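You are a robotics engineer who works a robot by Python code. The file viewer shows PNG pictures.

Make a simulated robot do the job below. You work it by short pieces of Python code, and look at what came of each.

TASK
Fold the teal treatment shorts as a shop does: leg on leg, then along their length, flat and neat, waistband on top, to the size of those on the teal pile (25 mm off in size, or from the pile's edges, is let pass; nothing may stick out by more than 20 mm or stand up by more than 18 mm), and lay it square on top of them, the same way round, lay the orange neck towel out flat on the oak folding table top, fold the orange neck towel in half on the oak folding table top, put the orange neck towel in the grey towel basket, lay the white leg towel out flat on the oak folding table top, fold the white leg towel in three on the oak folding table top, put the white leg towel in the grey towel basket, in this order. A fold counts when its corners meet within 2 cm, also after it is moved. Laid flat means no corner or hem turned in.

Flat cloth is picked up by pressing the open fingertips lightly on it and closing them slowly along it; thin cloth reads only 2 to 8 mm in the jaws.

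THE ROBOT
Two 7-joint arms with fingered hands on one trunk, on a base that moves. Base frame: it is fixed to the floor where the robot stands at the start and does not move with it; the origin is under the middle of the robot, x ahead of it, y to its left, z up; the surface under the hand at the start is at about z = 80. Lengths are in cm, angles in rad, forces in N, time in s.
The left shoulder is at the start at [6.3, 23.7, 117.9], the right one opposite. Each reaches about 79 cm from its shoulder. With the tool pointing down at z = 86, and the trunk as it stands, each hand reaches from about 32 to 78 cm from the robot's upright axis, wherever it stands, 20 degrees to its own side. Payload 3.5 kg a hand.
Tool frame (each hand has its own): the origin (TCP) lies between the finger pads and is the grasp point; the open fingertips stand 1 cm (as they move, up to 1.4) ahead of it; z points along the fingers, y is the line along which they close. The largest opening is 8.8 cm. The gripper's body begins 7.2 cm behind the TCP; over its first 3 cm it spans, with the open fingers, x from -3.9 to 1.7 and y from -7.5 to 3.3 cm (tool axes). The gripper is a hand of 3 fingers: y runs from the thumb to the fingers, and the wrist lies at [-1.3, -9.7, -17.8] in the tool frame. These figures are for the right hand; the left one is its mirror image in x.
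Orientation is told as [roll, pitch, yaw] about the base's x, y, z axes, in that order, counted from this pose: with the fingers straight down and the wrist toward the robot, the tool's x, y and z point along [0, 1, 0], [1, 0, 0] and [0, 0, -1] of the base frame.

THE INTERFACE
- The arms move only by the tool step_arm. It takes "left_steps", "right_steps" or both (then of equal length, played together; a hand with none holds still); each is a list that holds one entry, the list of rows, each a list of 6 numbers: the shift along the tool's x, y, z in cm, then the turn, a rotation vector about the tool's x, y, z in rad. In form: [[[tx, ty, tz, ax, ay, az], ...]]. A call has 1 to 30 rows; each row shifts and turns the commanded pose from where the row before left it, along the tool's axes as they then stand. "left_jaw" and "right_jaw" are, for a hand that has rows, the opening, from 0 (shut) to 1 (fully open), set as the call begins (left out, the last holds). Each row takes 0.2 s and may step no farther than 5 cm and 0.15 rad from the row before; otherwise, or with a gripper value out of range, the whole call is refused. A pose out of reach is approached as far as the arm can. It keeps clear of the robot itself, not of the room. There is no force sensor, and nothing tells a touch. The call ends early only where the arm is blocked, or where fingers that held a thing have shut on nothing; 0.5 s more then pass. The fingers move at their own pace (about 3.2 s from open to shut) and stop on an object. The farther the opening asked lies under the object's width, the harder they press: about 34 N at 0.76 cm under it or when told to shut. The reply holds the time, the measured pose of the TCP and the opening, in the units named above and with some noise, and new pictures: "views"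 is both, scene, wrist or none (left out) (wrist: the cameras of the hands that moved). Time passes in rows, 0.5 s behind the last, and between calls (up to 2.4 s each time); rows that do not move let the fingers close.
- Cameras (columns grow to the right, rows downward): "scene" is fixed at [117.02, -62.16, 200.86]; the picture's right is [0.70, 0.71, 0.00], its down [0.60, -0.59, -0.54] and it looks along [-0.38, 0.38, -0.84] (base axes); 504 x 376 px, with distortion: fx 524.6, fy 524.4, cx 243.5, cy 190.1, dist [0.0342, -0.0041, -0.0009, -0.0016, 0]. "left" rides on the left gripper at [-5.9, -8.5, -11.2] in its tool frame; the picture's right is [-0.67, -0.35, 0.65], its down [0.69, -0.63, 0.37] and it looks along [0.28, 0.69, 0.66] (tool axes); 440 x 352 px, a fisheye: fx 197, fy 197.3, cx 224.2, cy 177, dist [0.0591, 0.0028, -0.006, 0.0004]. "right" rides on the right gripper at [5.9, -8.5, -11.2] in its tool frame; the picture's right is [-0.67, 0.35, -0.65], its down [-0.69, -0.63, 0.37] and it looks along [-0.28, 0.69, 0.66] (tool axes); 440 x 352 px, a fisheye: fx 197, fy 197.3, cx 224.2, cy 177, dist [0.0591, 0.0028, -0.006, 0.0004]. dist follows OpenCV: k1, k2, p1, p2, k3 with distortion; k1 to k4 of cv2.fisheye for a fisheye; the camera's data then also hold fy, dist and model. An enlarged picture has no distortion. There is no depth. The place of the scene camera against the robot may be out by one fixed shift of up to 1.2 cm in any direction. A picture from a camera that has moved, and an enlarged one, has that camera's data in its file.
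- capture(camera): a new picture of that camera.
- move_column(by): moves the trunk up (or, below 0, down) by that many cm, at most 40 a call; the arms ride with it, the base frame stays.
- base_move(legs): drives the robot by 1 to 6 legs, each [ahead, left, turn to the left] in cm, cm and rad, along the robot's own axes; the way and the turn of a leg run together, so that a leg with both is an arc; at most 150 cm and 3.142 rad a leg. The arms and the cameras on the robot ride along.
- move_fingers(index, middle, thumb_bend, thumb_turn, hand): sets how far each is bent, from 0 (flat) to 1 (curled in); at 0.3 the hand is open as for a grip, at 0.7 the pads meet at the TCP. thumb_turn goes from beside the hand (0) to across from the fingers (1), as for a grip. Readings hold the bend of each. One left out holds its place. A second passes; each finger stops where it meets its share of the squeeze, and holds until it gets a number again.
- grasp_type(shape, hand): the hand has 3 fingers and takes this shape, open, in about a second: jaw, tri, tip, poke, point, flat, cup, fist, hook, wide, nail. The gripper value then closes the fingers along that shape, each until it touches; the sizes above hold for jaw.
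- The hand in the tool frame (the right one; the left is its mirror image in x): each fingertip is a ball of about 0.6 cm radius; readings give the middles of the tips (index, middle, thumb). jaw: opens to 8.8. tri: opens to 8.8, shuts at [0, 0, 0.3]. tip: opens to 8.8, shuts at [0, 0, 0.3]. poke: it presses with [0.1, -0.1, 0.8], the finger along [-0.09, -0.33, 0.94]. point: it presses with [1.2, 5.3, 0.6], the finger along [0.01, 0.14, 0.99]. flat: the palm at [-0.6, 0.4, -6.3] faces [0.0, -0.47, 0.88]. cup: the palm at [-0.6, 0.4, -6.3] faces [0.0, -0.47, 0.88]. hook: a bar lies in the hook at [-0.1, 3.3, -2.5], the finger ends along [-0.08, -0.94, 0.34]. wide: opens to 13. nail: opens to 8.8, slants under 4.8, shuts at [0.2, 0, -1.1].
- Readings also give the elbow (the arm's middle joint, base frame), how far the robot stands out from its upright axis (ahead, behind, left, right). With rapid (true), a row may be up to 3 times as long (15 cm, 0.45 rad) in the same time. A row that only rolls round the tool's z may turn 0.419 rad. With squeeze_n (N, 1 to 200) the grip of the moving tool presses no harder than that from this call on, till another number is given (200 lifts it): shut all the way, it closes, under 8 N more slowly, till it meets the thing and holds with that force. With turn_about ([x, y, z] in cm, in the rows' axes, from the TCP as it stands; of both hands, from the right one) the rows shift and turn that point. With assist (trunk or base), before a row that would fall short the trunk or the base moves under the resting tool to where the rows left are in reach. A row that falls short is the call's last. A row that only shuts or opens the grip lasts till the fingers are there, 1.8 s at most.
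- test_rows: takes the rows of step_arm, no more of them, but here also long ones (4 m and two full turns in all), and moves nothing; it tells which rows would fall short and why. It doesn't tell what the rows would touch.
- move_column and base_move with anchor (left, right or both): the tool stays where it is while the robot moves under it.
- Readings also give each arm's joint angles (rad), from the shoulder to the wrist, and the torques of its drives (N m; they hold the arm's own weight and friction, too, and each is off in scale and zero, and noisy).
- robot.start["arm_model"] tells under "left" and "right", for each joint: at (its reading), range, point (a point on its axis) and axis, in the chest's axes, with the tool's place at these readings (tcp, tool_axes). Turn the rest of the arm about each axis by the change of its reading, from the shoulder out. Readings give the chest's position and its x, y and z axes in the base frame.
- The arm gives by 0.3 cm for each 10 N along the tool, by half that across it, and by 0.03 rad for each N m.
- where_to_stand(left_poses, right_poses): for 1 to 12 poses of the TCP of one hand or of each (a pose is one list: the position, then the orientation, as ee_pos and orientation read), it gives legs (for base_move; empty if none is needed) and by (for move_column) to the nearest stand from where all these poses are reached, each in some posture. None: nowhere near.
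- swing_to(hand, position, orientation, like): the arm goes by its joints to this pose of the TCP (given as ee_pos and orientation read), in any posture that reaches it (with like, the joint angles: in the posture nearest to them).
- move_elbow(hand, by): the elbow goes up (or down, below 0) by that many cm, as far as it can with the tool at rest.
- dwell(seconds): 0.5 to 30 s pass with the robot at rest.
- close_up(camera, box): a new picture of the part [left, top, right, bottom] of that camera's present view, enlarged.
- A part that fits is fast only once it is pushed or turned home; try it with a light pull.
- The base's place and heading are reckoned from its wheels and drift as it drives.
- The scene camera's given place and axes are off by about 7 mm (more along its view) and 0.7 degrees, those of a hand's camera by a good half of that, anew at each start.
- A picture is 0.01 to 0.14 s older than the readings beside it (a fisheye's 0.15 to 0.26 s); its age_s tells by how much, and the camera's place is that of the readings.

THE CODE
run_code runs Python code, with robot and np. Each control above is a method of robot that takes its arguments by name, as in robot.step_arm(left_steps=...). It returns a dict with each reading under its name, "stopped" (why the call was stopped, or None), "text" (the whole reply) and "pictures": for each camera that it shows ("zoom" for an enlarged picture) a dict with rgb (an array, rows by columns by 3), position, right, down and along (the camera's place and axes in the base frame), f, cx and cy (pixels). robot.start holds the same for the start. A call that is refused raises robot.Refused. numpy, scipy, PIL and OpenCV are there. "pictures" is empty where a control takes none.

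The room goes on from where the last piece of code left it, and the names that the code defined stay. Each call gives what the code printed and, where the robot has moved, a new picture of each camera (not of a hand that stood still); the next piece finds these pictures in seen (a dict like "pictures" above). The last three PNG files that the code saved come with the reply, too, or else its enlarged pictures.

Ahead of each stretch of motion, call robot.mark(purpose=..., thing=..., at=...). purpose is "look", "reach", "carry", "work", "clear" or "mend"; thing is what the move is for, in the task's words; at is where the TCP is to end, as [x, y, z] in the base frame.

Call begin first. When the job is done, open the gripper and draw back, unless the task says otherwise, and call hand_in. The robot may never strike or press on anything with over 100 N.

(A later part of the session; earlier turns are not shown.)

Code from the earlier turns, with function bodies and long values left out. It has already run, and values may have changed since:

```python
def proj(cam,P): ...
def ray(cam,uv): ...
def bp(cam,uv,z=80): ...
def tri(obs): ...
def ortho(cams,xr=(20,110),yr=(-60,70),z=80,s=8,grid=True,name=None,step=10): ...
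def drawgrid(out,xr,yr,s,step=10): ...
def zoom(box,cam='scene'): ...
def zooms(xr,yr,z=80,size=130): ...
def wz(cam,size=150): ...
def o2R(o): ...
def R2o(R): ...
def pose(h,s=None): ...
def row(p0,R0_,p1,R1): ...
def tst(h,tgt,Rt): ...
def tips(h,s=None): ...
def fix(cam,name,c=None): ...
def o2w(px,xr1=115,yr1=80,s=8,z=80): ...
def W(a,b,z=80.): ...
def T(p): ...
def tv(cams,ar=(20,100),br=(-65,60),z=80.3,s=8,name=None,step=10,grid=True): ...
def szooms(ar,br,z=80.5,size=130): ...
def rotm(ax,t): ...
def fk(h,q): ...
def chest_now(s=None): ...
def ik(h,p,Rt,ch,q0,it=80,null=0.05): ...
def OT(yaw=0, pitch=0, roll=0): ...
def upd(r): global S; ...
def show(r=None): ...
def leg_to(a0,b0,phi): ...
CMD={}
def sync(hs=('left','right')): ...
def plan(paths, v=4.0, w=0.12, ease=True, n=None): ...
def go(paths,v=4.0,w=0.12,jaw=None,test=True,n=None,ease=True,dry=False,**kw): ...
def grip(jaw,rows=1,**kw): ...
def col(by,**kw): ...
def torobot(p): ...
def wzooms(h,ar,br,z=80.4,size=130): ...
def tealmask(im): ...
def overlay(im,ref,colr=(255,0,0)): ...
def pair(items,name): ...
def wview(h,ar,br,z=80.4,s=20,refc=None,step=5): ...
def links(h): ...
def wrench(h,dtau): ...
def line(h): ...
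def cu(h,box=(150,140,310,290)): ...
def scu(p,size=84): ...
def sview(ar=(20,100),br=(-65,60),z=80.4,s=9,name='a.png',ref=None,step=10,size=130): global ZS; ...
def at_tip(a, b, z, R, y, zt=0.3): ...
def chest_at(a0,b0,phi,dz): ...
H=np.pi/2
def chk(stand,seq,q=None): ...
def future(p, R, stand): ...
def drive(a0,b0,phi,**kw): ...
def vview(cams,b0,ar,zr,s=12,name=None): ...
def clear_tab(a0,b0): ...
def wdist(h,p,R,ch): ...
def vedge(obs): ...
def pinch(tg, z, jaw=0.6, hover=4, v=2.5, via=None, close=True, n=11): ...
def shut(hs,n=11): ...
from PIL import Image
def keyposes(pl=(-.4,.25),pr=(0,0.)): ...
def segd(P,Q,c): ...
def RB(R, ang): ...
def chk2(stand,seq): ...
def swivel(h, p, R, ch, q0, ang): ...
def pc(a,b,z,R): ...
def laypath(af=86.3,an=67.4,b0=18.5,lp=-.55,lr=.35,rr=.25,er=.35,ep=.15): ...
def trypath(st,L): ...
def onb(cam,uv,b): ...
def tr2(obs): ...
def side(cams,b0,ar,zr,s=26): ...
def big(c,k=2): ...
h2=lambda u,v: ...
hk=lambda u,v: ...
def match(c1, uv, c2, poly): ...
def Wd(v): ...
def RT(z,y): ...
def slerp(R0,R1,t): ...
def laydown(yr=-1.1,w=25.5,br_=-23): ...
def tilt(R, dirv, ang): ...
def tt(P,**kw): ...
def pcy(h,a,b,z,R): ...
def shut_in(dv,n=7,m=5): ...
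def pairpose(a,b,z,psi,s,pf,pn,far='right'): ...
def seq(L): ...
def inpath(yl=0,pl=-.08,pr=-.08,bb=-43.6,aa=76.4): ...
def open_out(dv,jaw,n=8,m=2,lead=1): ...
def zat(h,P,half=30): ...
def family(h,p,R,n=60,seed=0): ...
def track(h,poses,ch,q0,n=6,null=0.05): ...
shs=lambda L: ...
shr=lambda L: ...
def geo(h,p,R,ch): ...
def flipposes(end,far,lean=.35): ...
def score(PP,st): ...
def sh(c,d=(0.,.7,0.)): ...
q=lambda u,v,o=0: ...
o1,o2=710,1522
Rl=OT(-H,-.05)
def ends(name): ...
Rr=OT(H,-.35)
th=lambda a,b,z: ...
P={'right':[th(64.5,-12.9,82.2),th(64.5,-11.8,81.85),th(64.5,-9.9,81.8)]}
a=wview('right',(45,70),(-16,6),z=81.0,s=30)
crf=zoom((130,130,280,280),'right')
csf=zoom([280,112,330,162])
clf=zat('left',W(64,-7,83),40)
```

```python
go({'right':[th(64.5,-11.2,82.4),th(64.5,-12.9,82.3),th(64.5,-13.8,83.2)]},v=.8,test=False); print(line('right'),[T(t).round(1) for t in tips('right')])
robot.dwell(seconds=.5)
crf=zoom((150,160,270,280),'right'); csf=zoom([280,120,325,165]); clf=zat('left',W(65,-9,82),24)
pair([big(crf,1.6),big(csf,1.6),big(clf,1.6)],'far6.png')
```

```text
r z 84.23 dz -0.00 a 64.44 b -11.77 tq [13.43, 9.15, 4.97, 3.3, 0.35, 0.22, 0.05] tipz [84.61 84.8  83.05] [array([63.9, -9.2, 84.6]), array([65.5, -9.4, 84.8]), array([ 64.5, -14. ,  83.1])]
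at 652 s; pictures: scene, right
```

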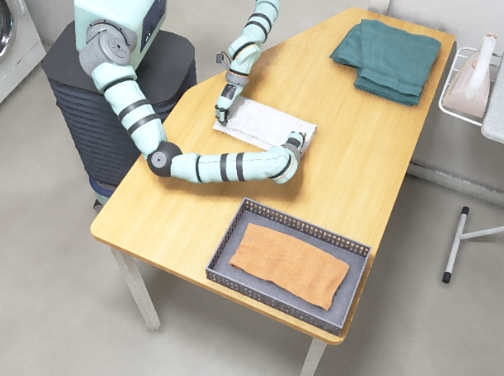

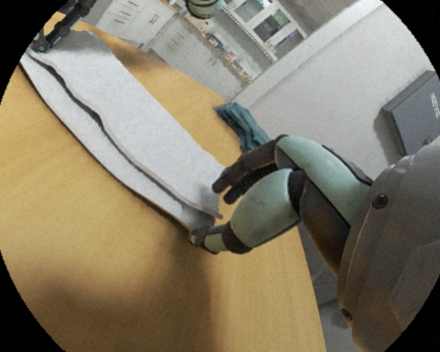

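View /workdir/runs/start0/far6.png

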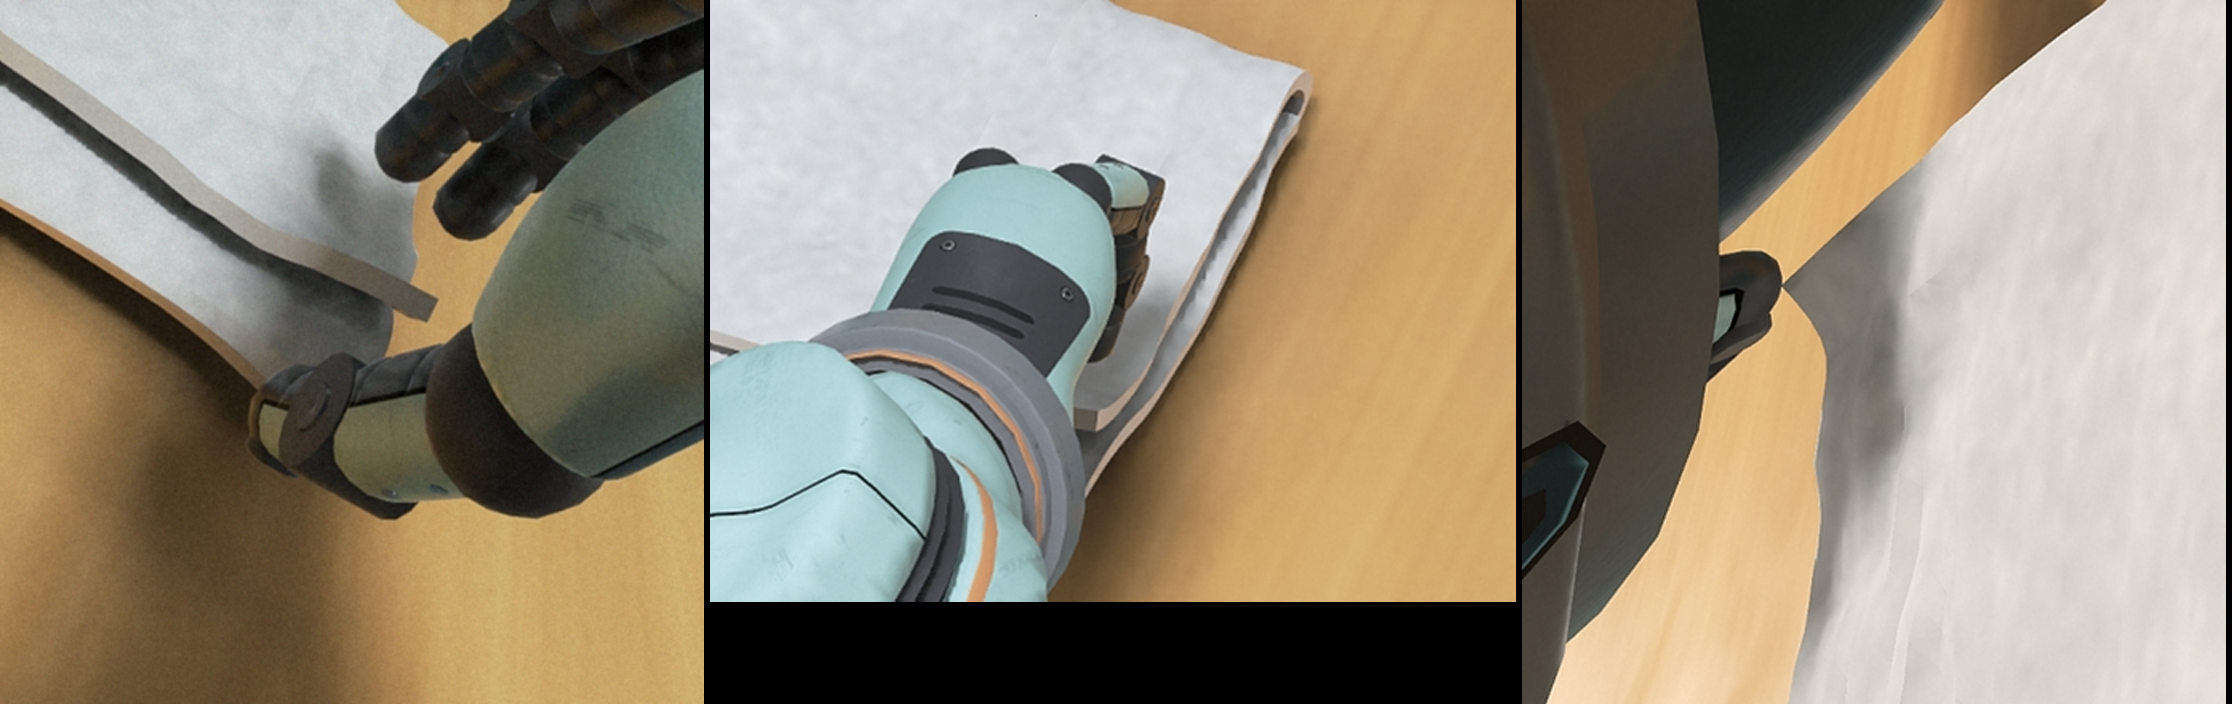

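```python
k=1.6
O=[(crf,q(433,310)),(sh(csf),q(1097,418,o1)),(clf,q(1783,287,o2))]
print('corner',tr2(O),tr2(O[:2]),tr2([O[0],O[2]]))
Lh=[(1783-o2,287),(1850-o2,225),(1920-o2,162),(1960-o2,120),(2030-o2,65),(2105-o2,2)]
for uv in [(410,282),(330,250),(265,225),(190,178),(100,110)]:
    print(uv,match(crf,uv,clf,Lh),[T(bp(crf,hk(*uv),z)).round(1) for z in (82.5,83,83.5)])
for uv in [(255,385),(170,315),(50,235)]: print('fold',[T(bp(crf,hk(*uv),z)).round(1) for z in (80.8,81.2)])
Ls=[(1090-o1,485),(1120-o1,445),(1155-o1,390),(1180-o1,335),(1215-o1,270)]
for uv in [(380,368),(392,335),(390,310)]: print('2nd layer edge',match(crf,uv,sh(csf),Ls))
k=2.4
```

```text
corner (array([65.9, -9.9, 83.5]), (array([0.51, 0.32, 0.77]),)) (array([ 65.7, -10.1,  83.2]), (array([0.14, 0.14]),)) (array([66.1, -9.7, 83.5]), (array([0.62, 0.62]),))
(410, 282) (np.float64(0.01), array([ 65.1, -10.2,  83.2]), array([362., 195.])) [array([65.6, -9.1, 82.5]), array([65.2, -9.9, 83. ]), array([ 64.8, -10.7,  83.5])]
(330, 250) (np.float64(0.0), array([ 63.7, -10.6,  82.9]), array([430., 129.])) [array([ 63.9, -10.1,  82.5]), array([ 63.6, -10.8,  83. ]), array([ 63.3, -11.5,  83.5])]
(265, 225) (np.float64(0.0), array([ 62.6, -10.8,  82.5]), array([484.,  84.])) [array([ 62.6, -10.8,  82.5]), array([ 62.4, -11.4,  83. ]), array([ 62.2, -12.1,  83.5])]
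(190, 178) (np.float64(0.01), array([ 61.3, -10.8,  82.3]), array([536.,  41.])) [array([ 61.2, -11.1,  82.5]), array([ 61.1, -11.8,  83. ]), array([ 60.9, -12.5,  83.5])]
(100, 110) (np.float64(0.12), array([ 59.7, -10.8,  82.2]), array([583.,   2.])) [array([ 59.6, -11.4,  82.5]), array([ 59.5, -12. ,  83. ]), array([ 59.5, -12.7,  83.5])]
fold [array([ 64.3, -11.7,  80.8]), array([ 64.1, -12.1,  81.2])]
fold [array([ 62.5, -11.7,  80.8]), array([ 62.4, -12.2,  81.2])]
fold [array([ 60.3, -12.1,  80.8]), array([ 60.3, -12.5,  81.2])]
2nd layer edge (np.float64(0.0), array([ 65.9, -10.6,  81.8]), array([380., 485.]))
2nd layer edge (np.float64(0.0), array([66. , -9.7, 81.8]), array([403., 455.]))
2nd layer edge (np.float64(0.0), array([66. , -8.8, 81.6]), array([418., 432.]))
at 652 s; pictures: none, as the robot has not moved
```

```python
Rr=OT(H,-.25)
go({'right':[th(65.0,-12.0,82.8),th(65.0,-10.2,82.75)]},v=.6,test=False); print(line('right'),[T(t).round(1) for t in tips('right')])
robot.dwell(seconds=.5)
crf=zoom((150,160,270,280),'right'); csf=zoom([280,120,325,165]); clf=zat('left',W(65,-9,82),24)
pair([big(crf,1.6),big(csf,1.6),big(clf,1.6)],'far7.png')
```

```text
r z 83.57 dz 0.00 a 64.97 b -8.08 tq [14.1, 8.31, 4.99, 3.31, 0.27, 0.31, 0.06] tipz [83.72 83.93 82.6 ] [array([64.4, -5.5, 83.7]), array([66. , -5.7, 83.9]), array([ 65. , -10.4,  82.6])]
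at 655 s; pictures: scene, right
```

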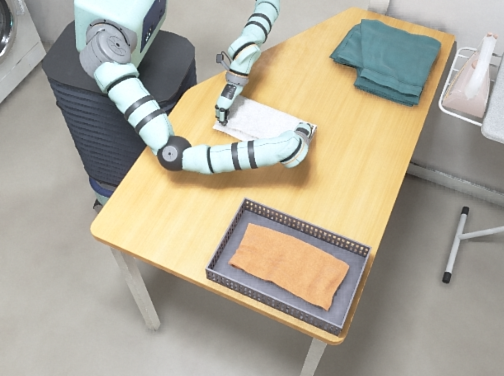

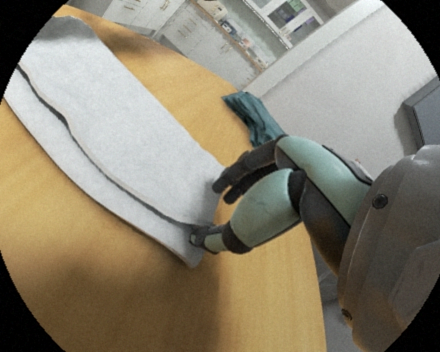

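View /workdir/runs/start0/far7.png

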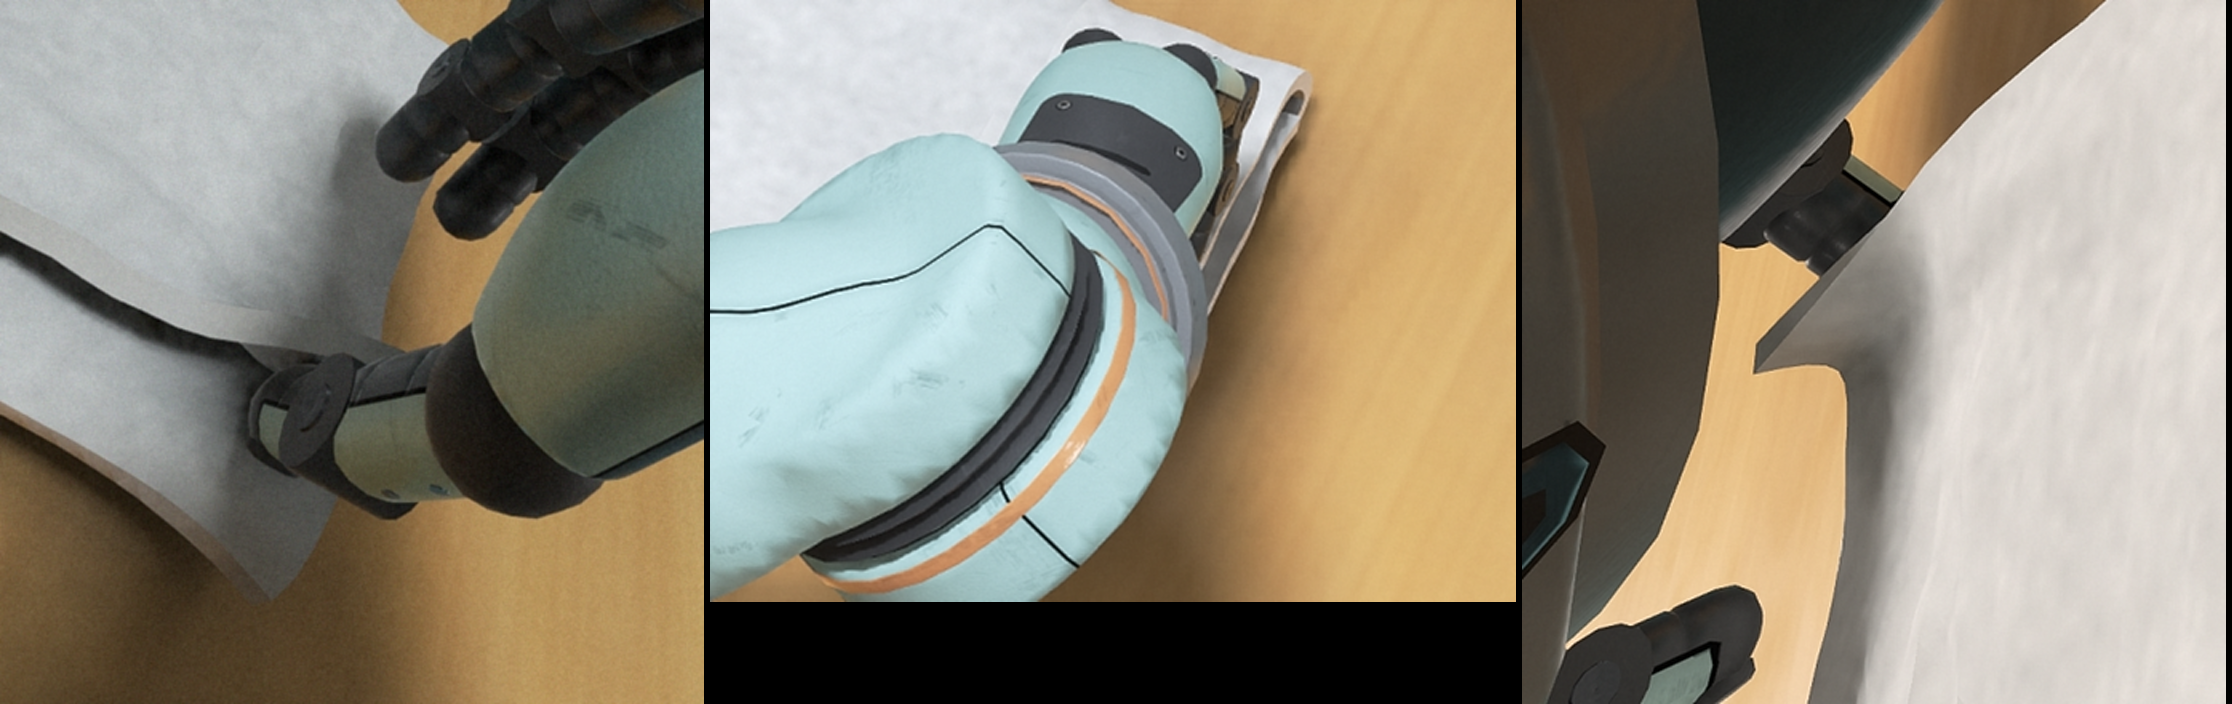

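```python
shut_in({'right':(0,-1.25,-.65)},n=6,m=4)
print([T(t).round(1) for t in tips('right')])
crf=zoom((150,160,270,280),'right'); csf=zoom([280,120,325,165]); clf=zat('left',W(65,-9,82),24)
pair([big(crf,1.6),big(csf,1.6),big(clf,1.6)],'far8.png')
```

```text
r z 82.92 dz 0.00 a 64.97 b -9.35 tq [14.75, 7.7, 4.88, 2.98, 0.29, 0.23, 0.02] tipz [82.68 82.6  82.65] 0.0 [[0.59, 0.51, 0.38], [-0.95, 0.45, 0.45], [0.09, -0.19, 0.23]]
[array([64.4, -8.8, 82.7]), array([65.9, -8.8, 82.6]), array([64.9, -9.5, 82.6])]
at 657 s; pictures: scene, right
```

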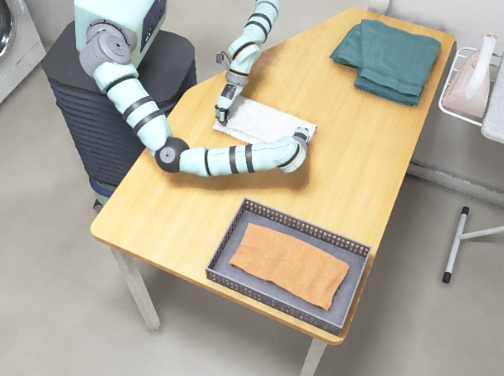

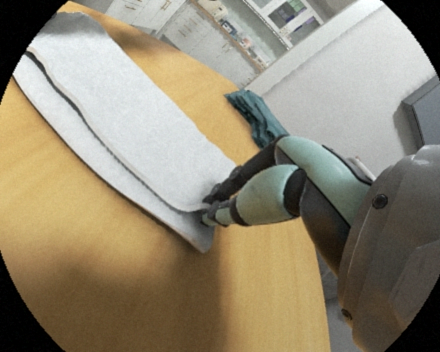

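View /workdir/runs/start0/far8.png

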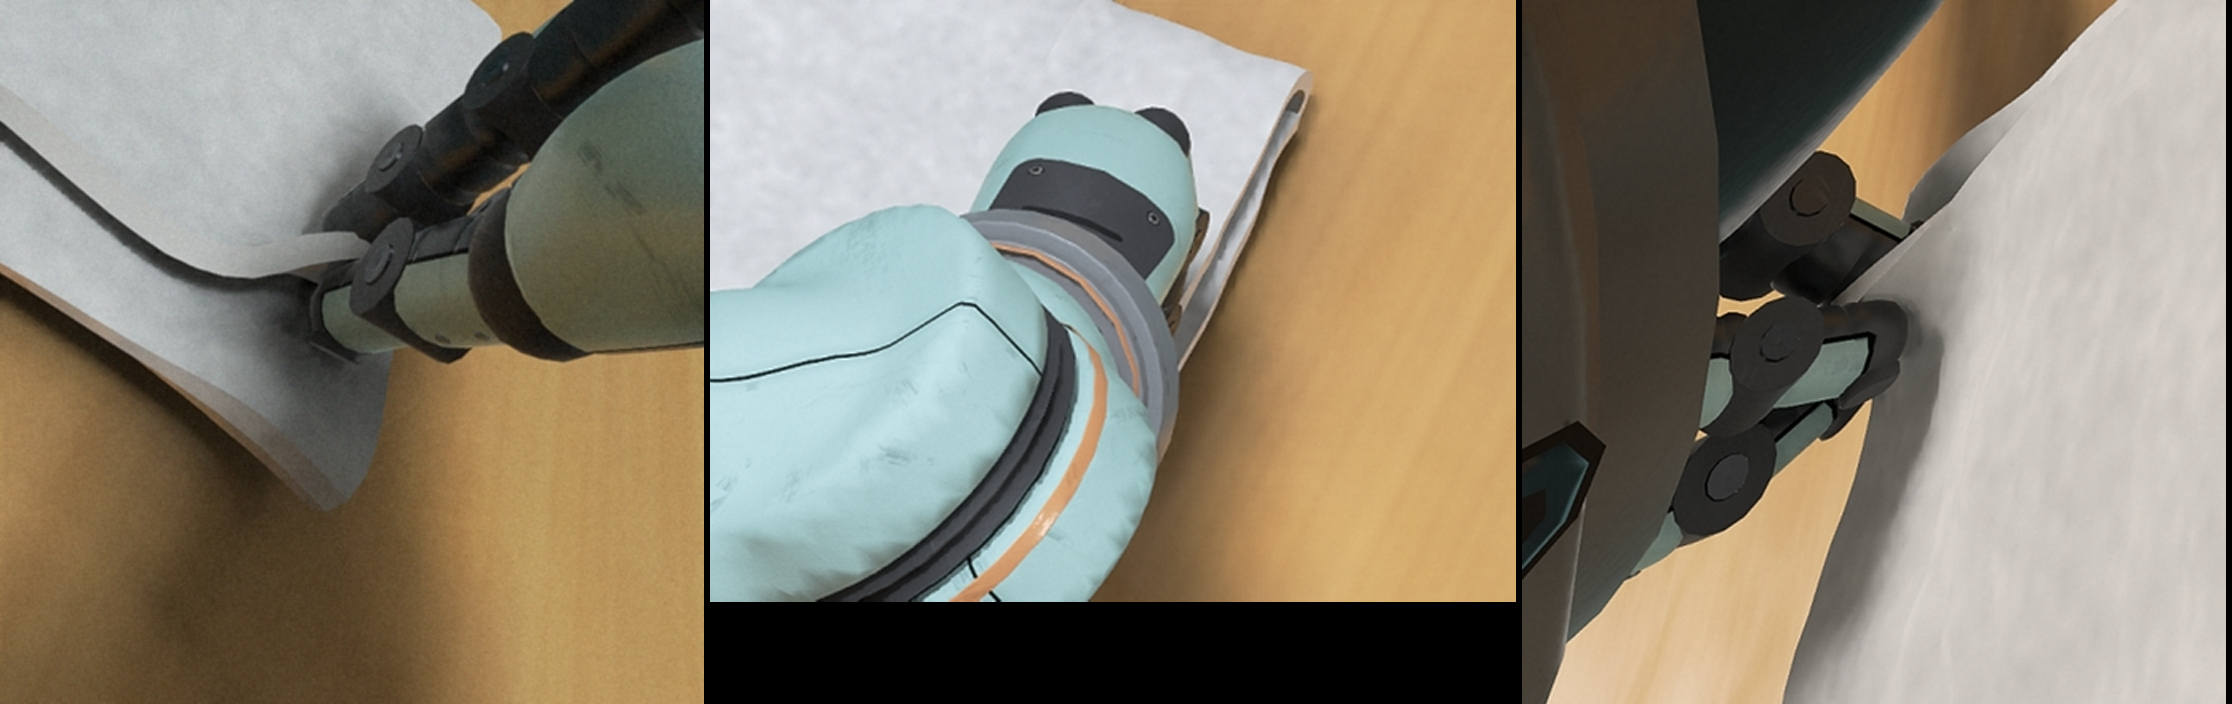

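```python
ref0=sview((55,70),(-16,8),z=81.3,s=36,step=5,size=60,name=None); w0=wview('right',(50,70),(-16,6),z=81.0,s=30)
robot.mark(purpose='work',thing='white leg towel',at=W(65.2,-11.3,83).round(1).tolist())
Rr=OT(H,-.35)
go({'right':[(W(65.0,-9.2,84.5),OT(H,-.3)),(W(65.1,-9.6,86.0),Rr),(W(65.1,-10.6,85.6),Rr)]},v=.8,test=False); print(line('right')); show()
robot.dwell(seconds=.5)
ref1=sview((55,70),(-16,8),z=81.3,s=36,step=5,size=60,name=None); w1=wview('right',(50,70),(-16,6),z=81.0,s=30)
pair([ref0,ref1],'s1.png'); pair([w0,w1],'w1.png')
crf=zoom((150,160,270,280),'right'); csf=zoom([280,120,325,165]); clf=zat('left',W(65,-9,82),30)
pair([big(crf,1.6),big(csf,1.6),big(clf,1.6)],'far9.png')
```

```text
r z 85.62 dz 0.02 a 65.11 b -10.76 tq [14.7, 8.1, 4.9, 2.61, 0.32, 0.27, 0.0] tipz [85.44 85.35 85.34]
left T [40.89 -8.37 81.96] rpy [-0.002 -0.054 -1.571] w 0.49 q [1.5, 0.4, -1.22, 1.75, 1.68, -1.1, 0.16] elb [36. 30. 98.]
right T [ 65.11 -10.76  85.62] rpy [-0.    -0.354  1.569] w 0.0 q [1.06, 0.82, -0.34, 1.16, 2.34, -1.67, -0.65] elb [ 39. -34.  94.]
t 658.6 base [0.6 0.2] 9.2 chest [4.55, 2.71, 106.3] pitch 0.254 travel [-14.6, 30.8] stopped None
at 659 s; pictures: scene, right, s1.png, w1.png
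```

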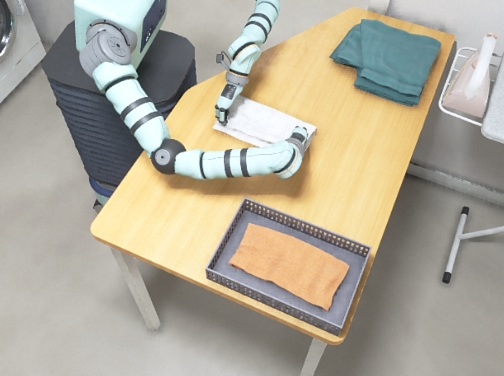

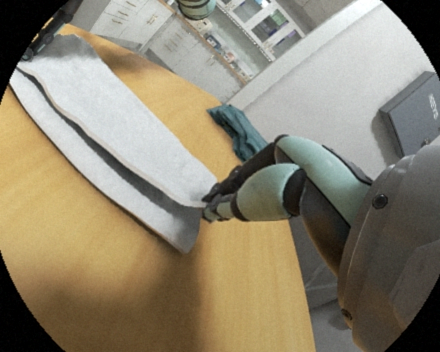

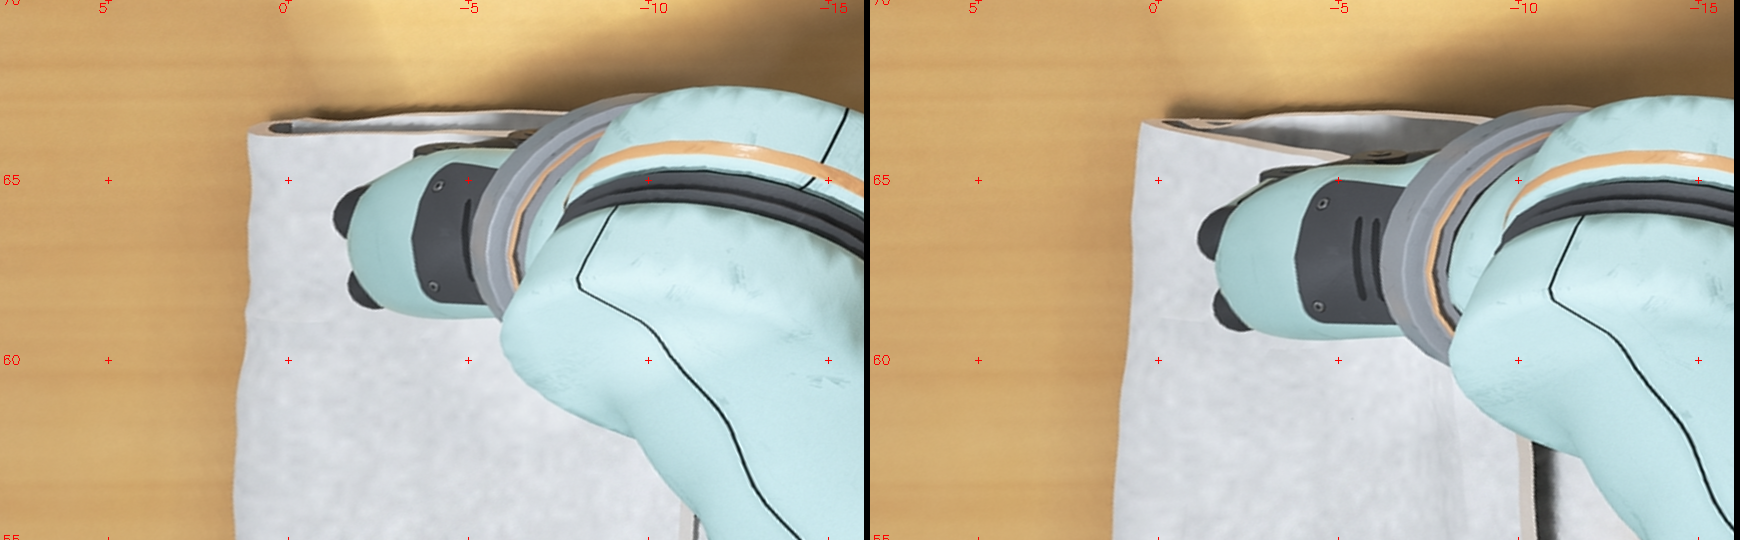

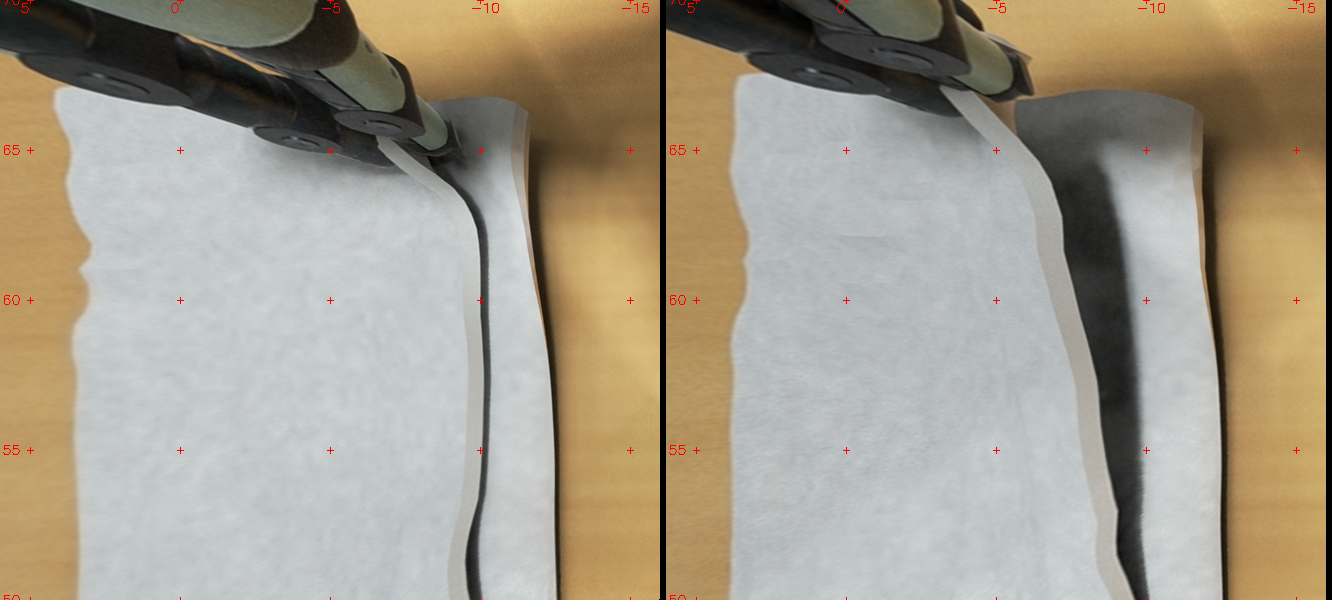

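```python
go({'right':[(W(65.15,-11.15,84.2),Rr),(W(65.2,-11.4,83.0),Rr)]},v=.7,test=False); print(line('right'))
robot.dwell(seconds=.5)
ref2=sview((55,70),(-16,8),z=81.3,s=36,step=5,size=60,name=None); w2=wview('right',(50,70),(-16,6),z=81.0,s=30)
pair([ref2,w2],'s2.png')
crf=zoom((150,160,270,280),'right'); clf=zat('left',W(65,-9,82),30)
pair([big(crf,1.6),big(clf,1.6)],'far10.png')
```

```text
r z 83.01 dz 0.01 a 65.19 b -11.57 tq [14.38, 8.47, 4.65, 3.35, 0.3, 0.26, 0.05] tipz [82.83 82.74 82.73]
at 661 s; pictures: scene, right, s2.png, far10.png
```

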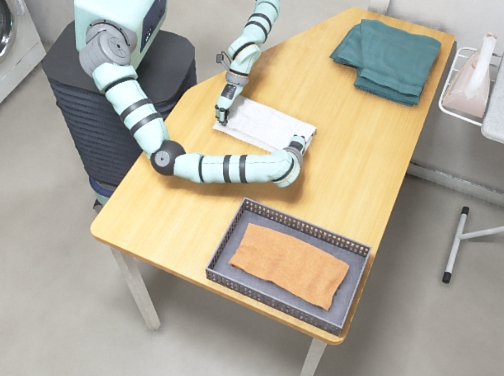

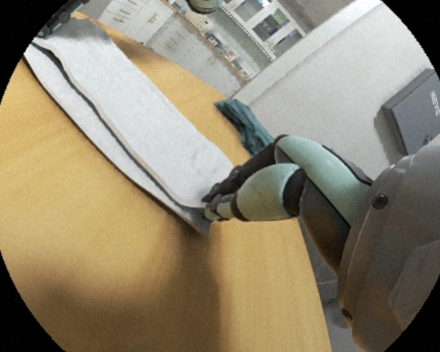

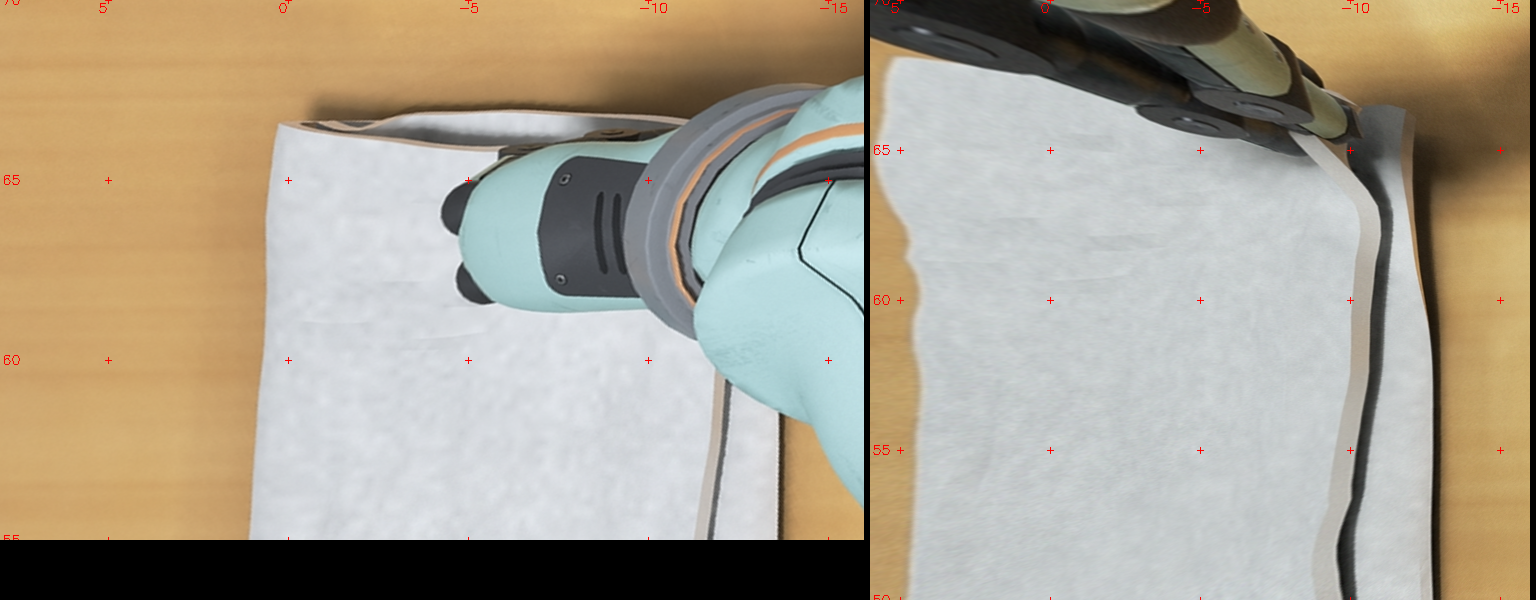

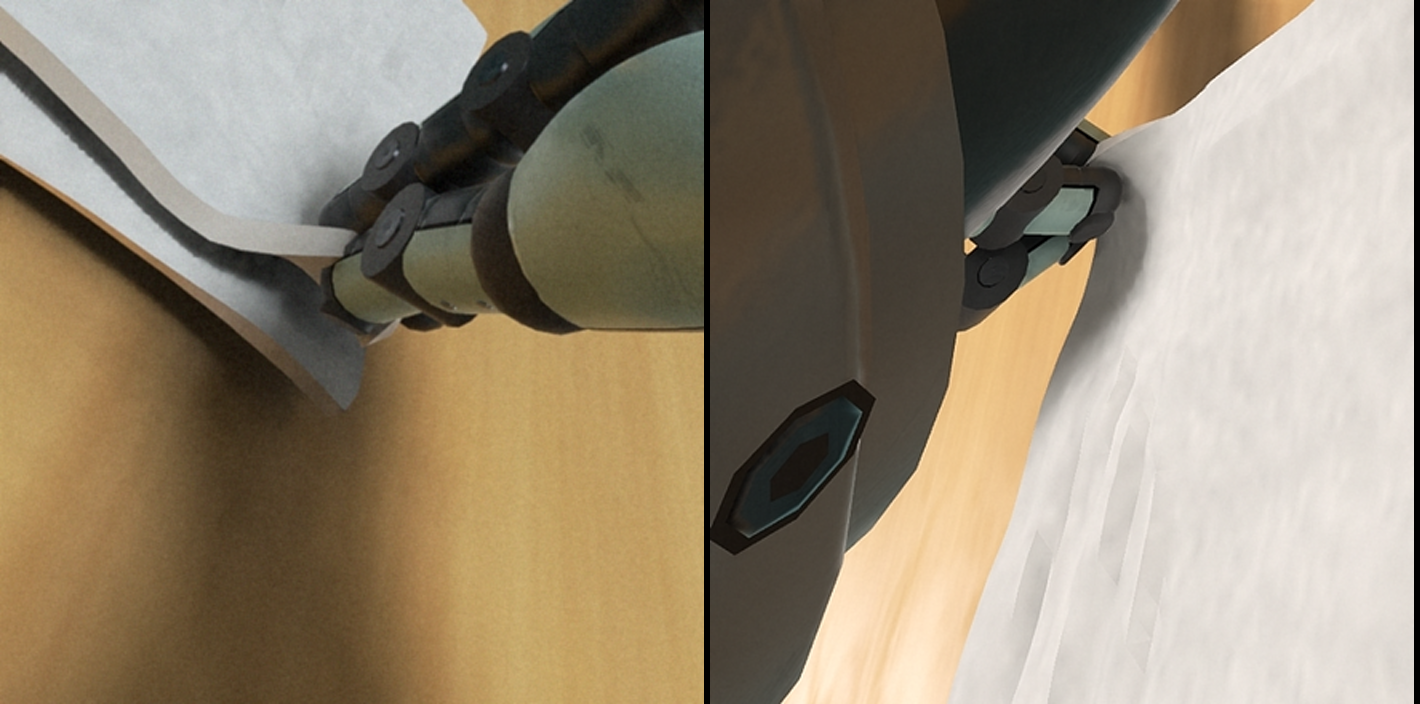

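```python
open_out({'right':(0,-1.2,-.1)},.3,n=5,m=1,lead=1)
fg=lambda a,b,z,R: at_tip(a,b,z,R,1.95,.33)
go({'right':[fg(65.0,-11.3,82.7,OT(H,-.15)),fg(64.9,-11.7,82.1,OT(H,.02)),fg(64.9,-11.75,81.35,OT(H,.08))]},v=.5,w=.07,test=False); print(line('right'),[T(t).round(1) for t in tips('right')])
robot.dwell(seconds=1.5)
crf=zoom((150,140,270,260),'right'); clf=zat('left',W(65,-9,82),30)
pair([big(crf,1.6),big(clf,1.6)],'far11.png')
```

```text
r z 82.85 dz -0.05 a 65.18 b -12.74 tq [14.38, 8.29, 4.59, 3.1, 0.33, 0.22, 0.05] tipz [83.21 83.31 81.88] 2.81 [array([ 64.6, -10.9,  83.2]), array([ 66. , -10.8,  83.3]), array([ 65.2, -14.6,  81.9])]
r z 81.96 dz 0.13 a 64.86 b -13.74 tq [13.81, 7.82, 4.49, 2.18, 0.04, 0.0, 0.04] tipz [81.46 81.57 81.83] [array([ 64.5, -11.9,  81.5]), array([ 65.7, -11.8,  81.6]), array([ 64.9, -15.8,  81.8])]
at 666 s; pictures: scene, right, far11.png
```

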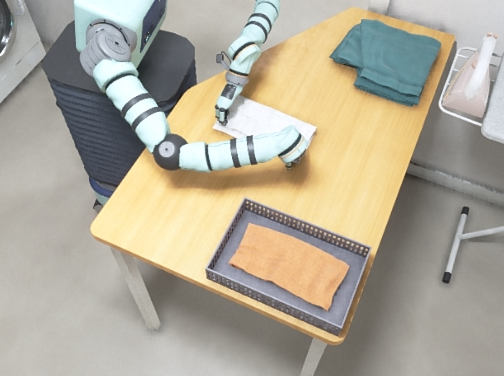

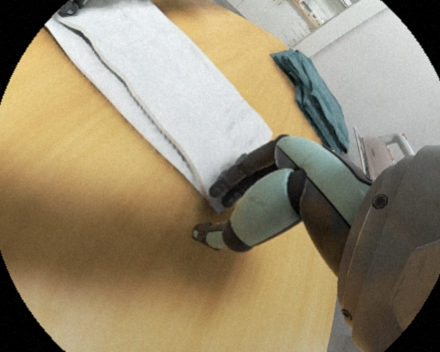

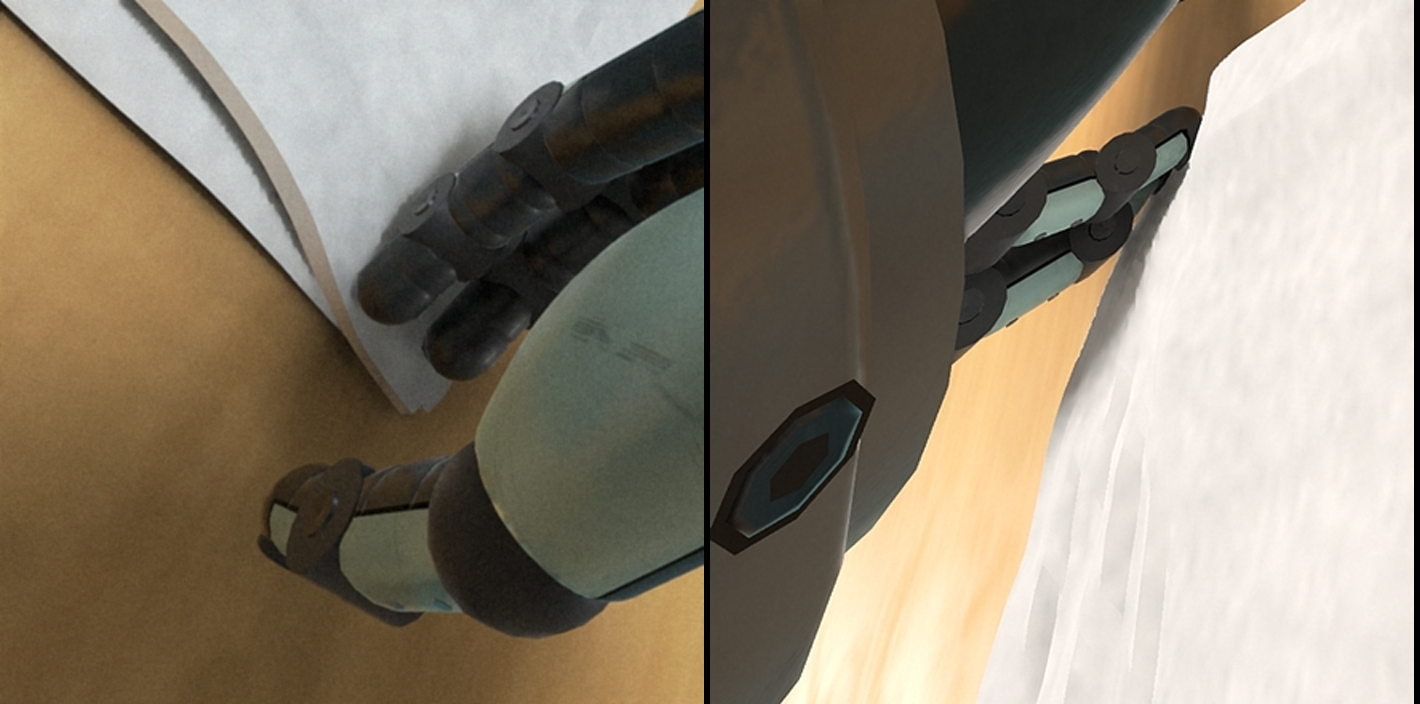

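```python
p,R=CMD['right']
go({'right':[(p+[0,0,-.35],R)]},v=.3,test=False); print(line('right')); robot.dwell(seconds=2)
robot.mark(purpose='clear',thing='white leg towel',at=W(65,-13,87).round(1).tolist())
go({'right':[(p+[0,0,1.5],R),(W(66.0,-13.5,87),OT(H,-.1))],'left':[(W(40.9,-8.3,83.5),Rl),(W(40.3,-8.6,86.5),OT(-H,-.1))]},v=1.2); robot.dwell(seconds=1.0)
crf=zat('right',W(64.5,-10,81.5),40); csf=zoom([288,133,318,163]); clf=zat('left',W(65,-10,81.5),25)
pair([big(crf,1.6),big(csf,1.6),big(clf,1.6)],'far12.png')
crn=zat('right',W(40,-10,81.5),25); csn=zoom([206,105,236,135]); cln=zat('left',W(39,-8,81.5),30)
pair([big(crn,1.6),big(csn,1.6),big(cln,1.6)],'near12.png')
```

```text
r z 81.72 dz 0.24 a 64.86 b -13.68 tq [12.09, 7.55, 3.64, 1.09, -0.26, -0.14, -0.06] tipz [81.37 81.24 81.58]
at 672 s; pictures: scene, right, left
```

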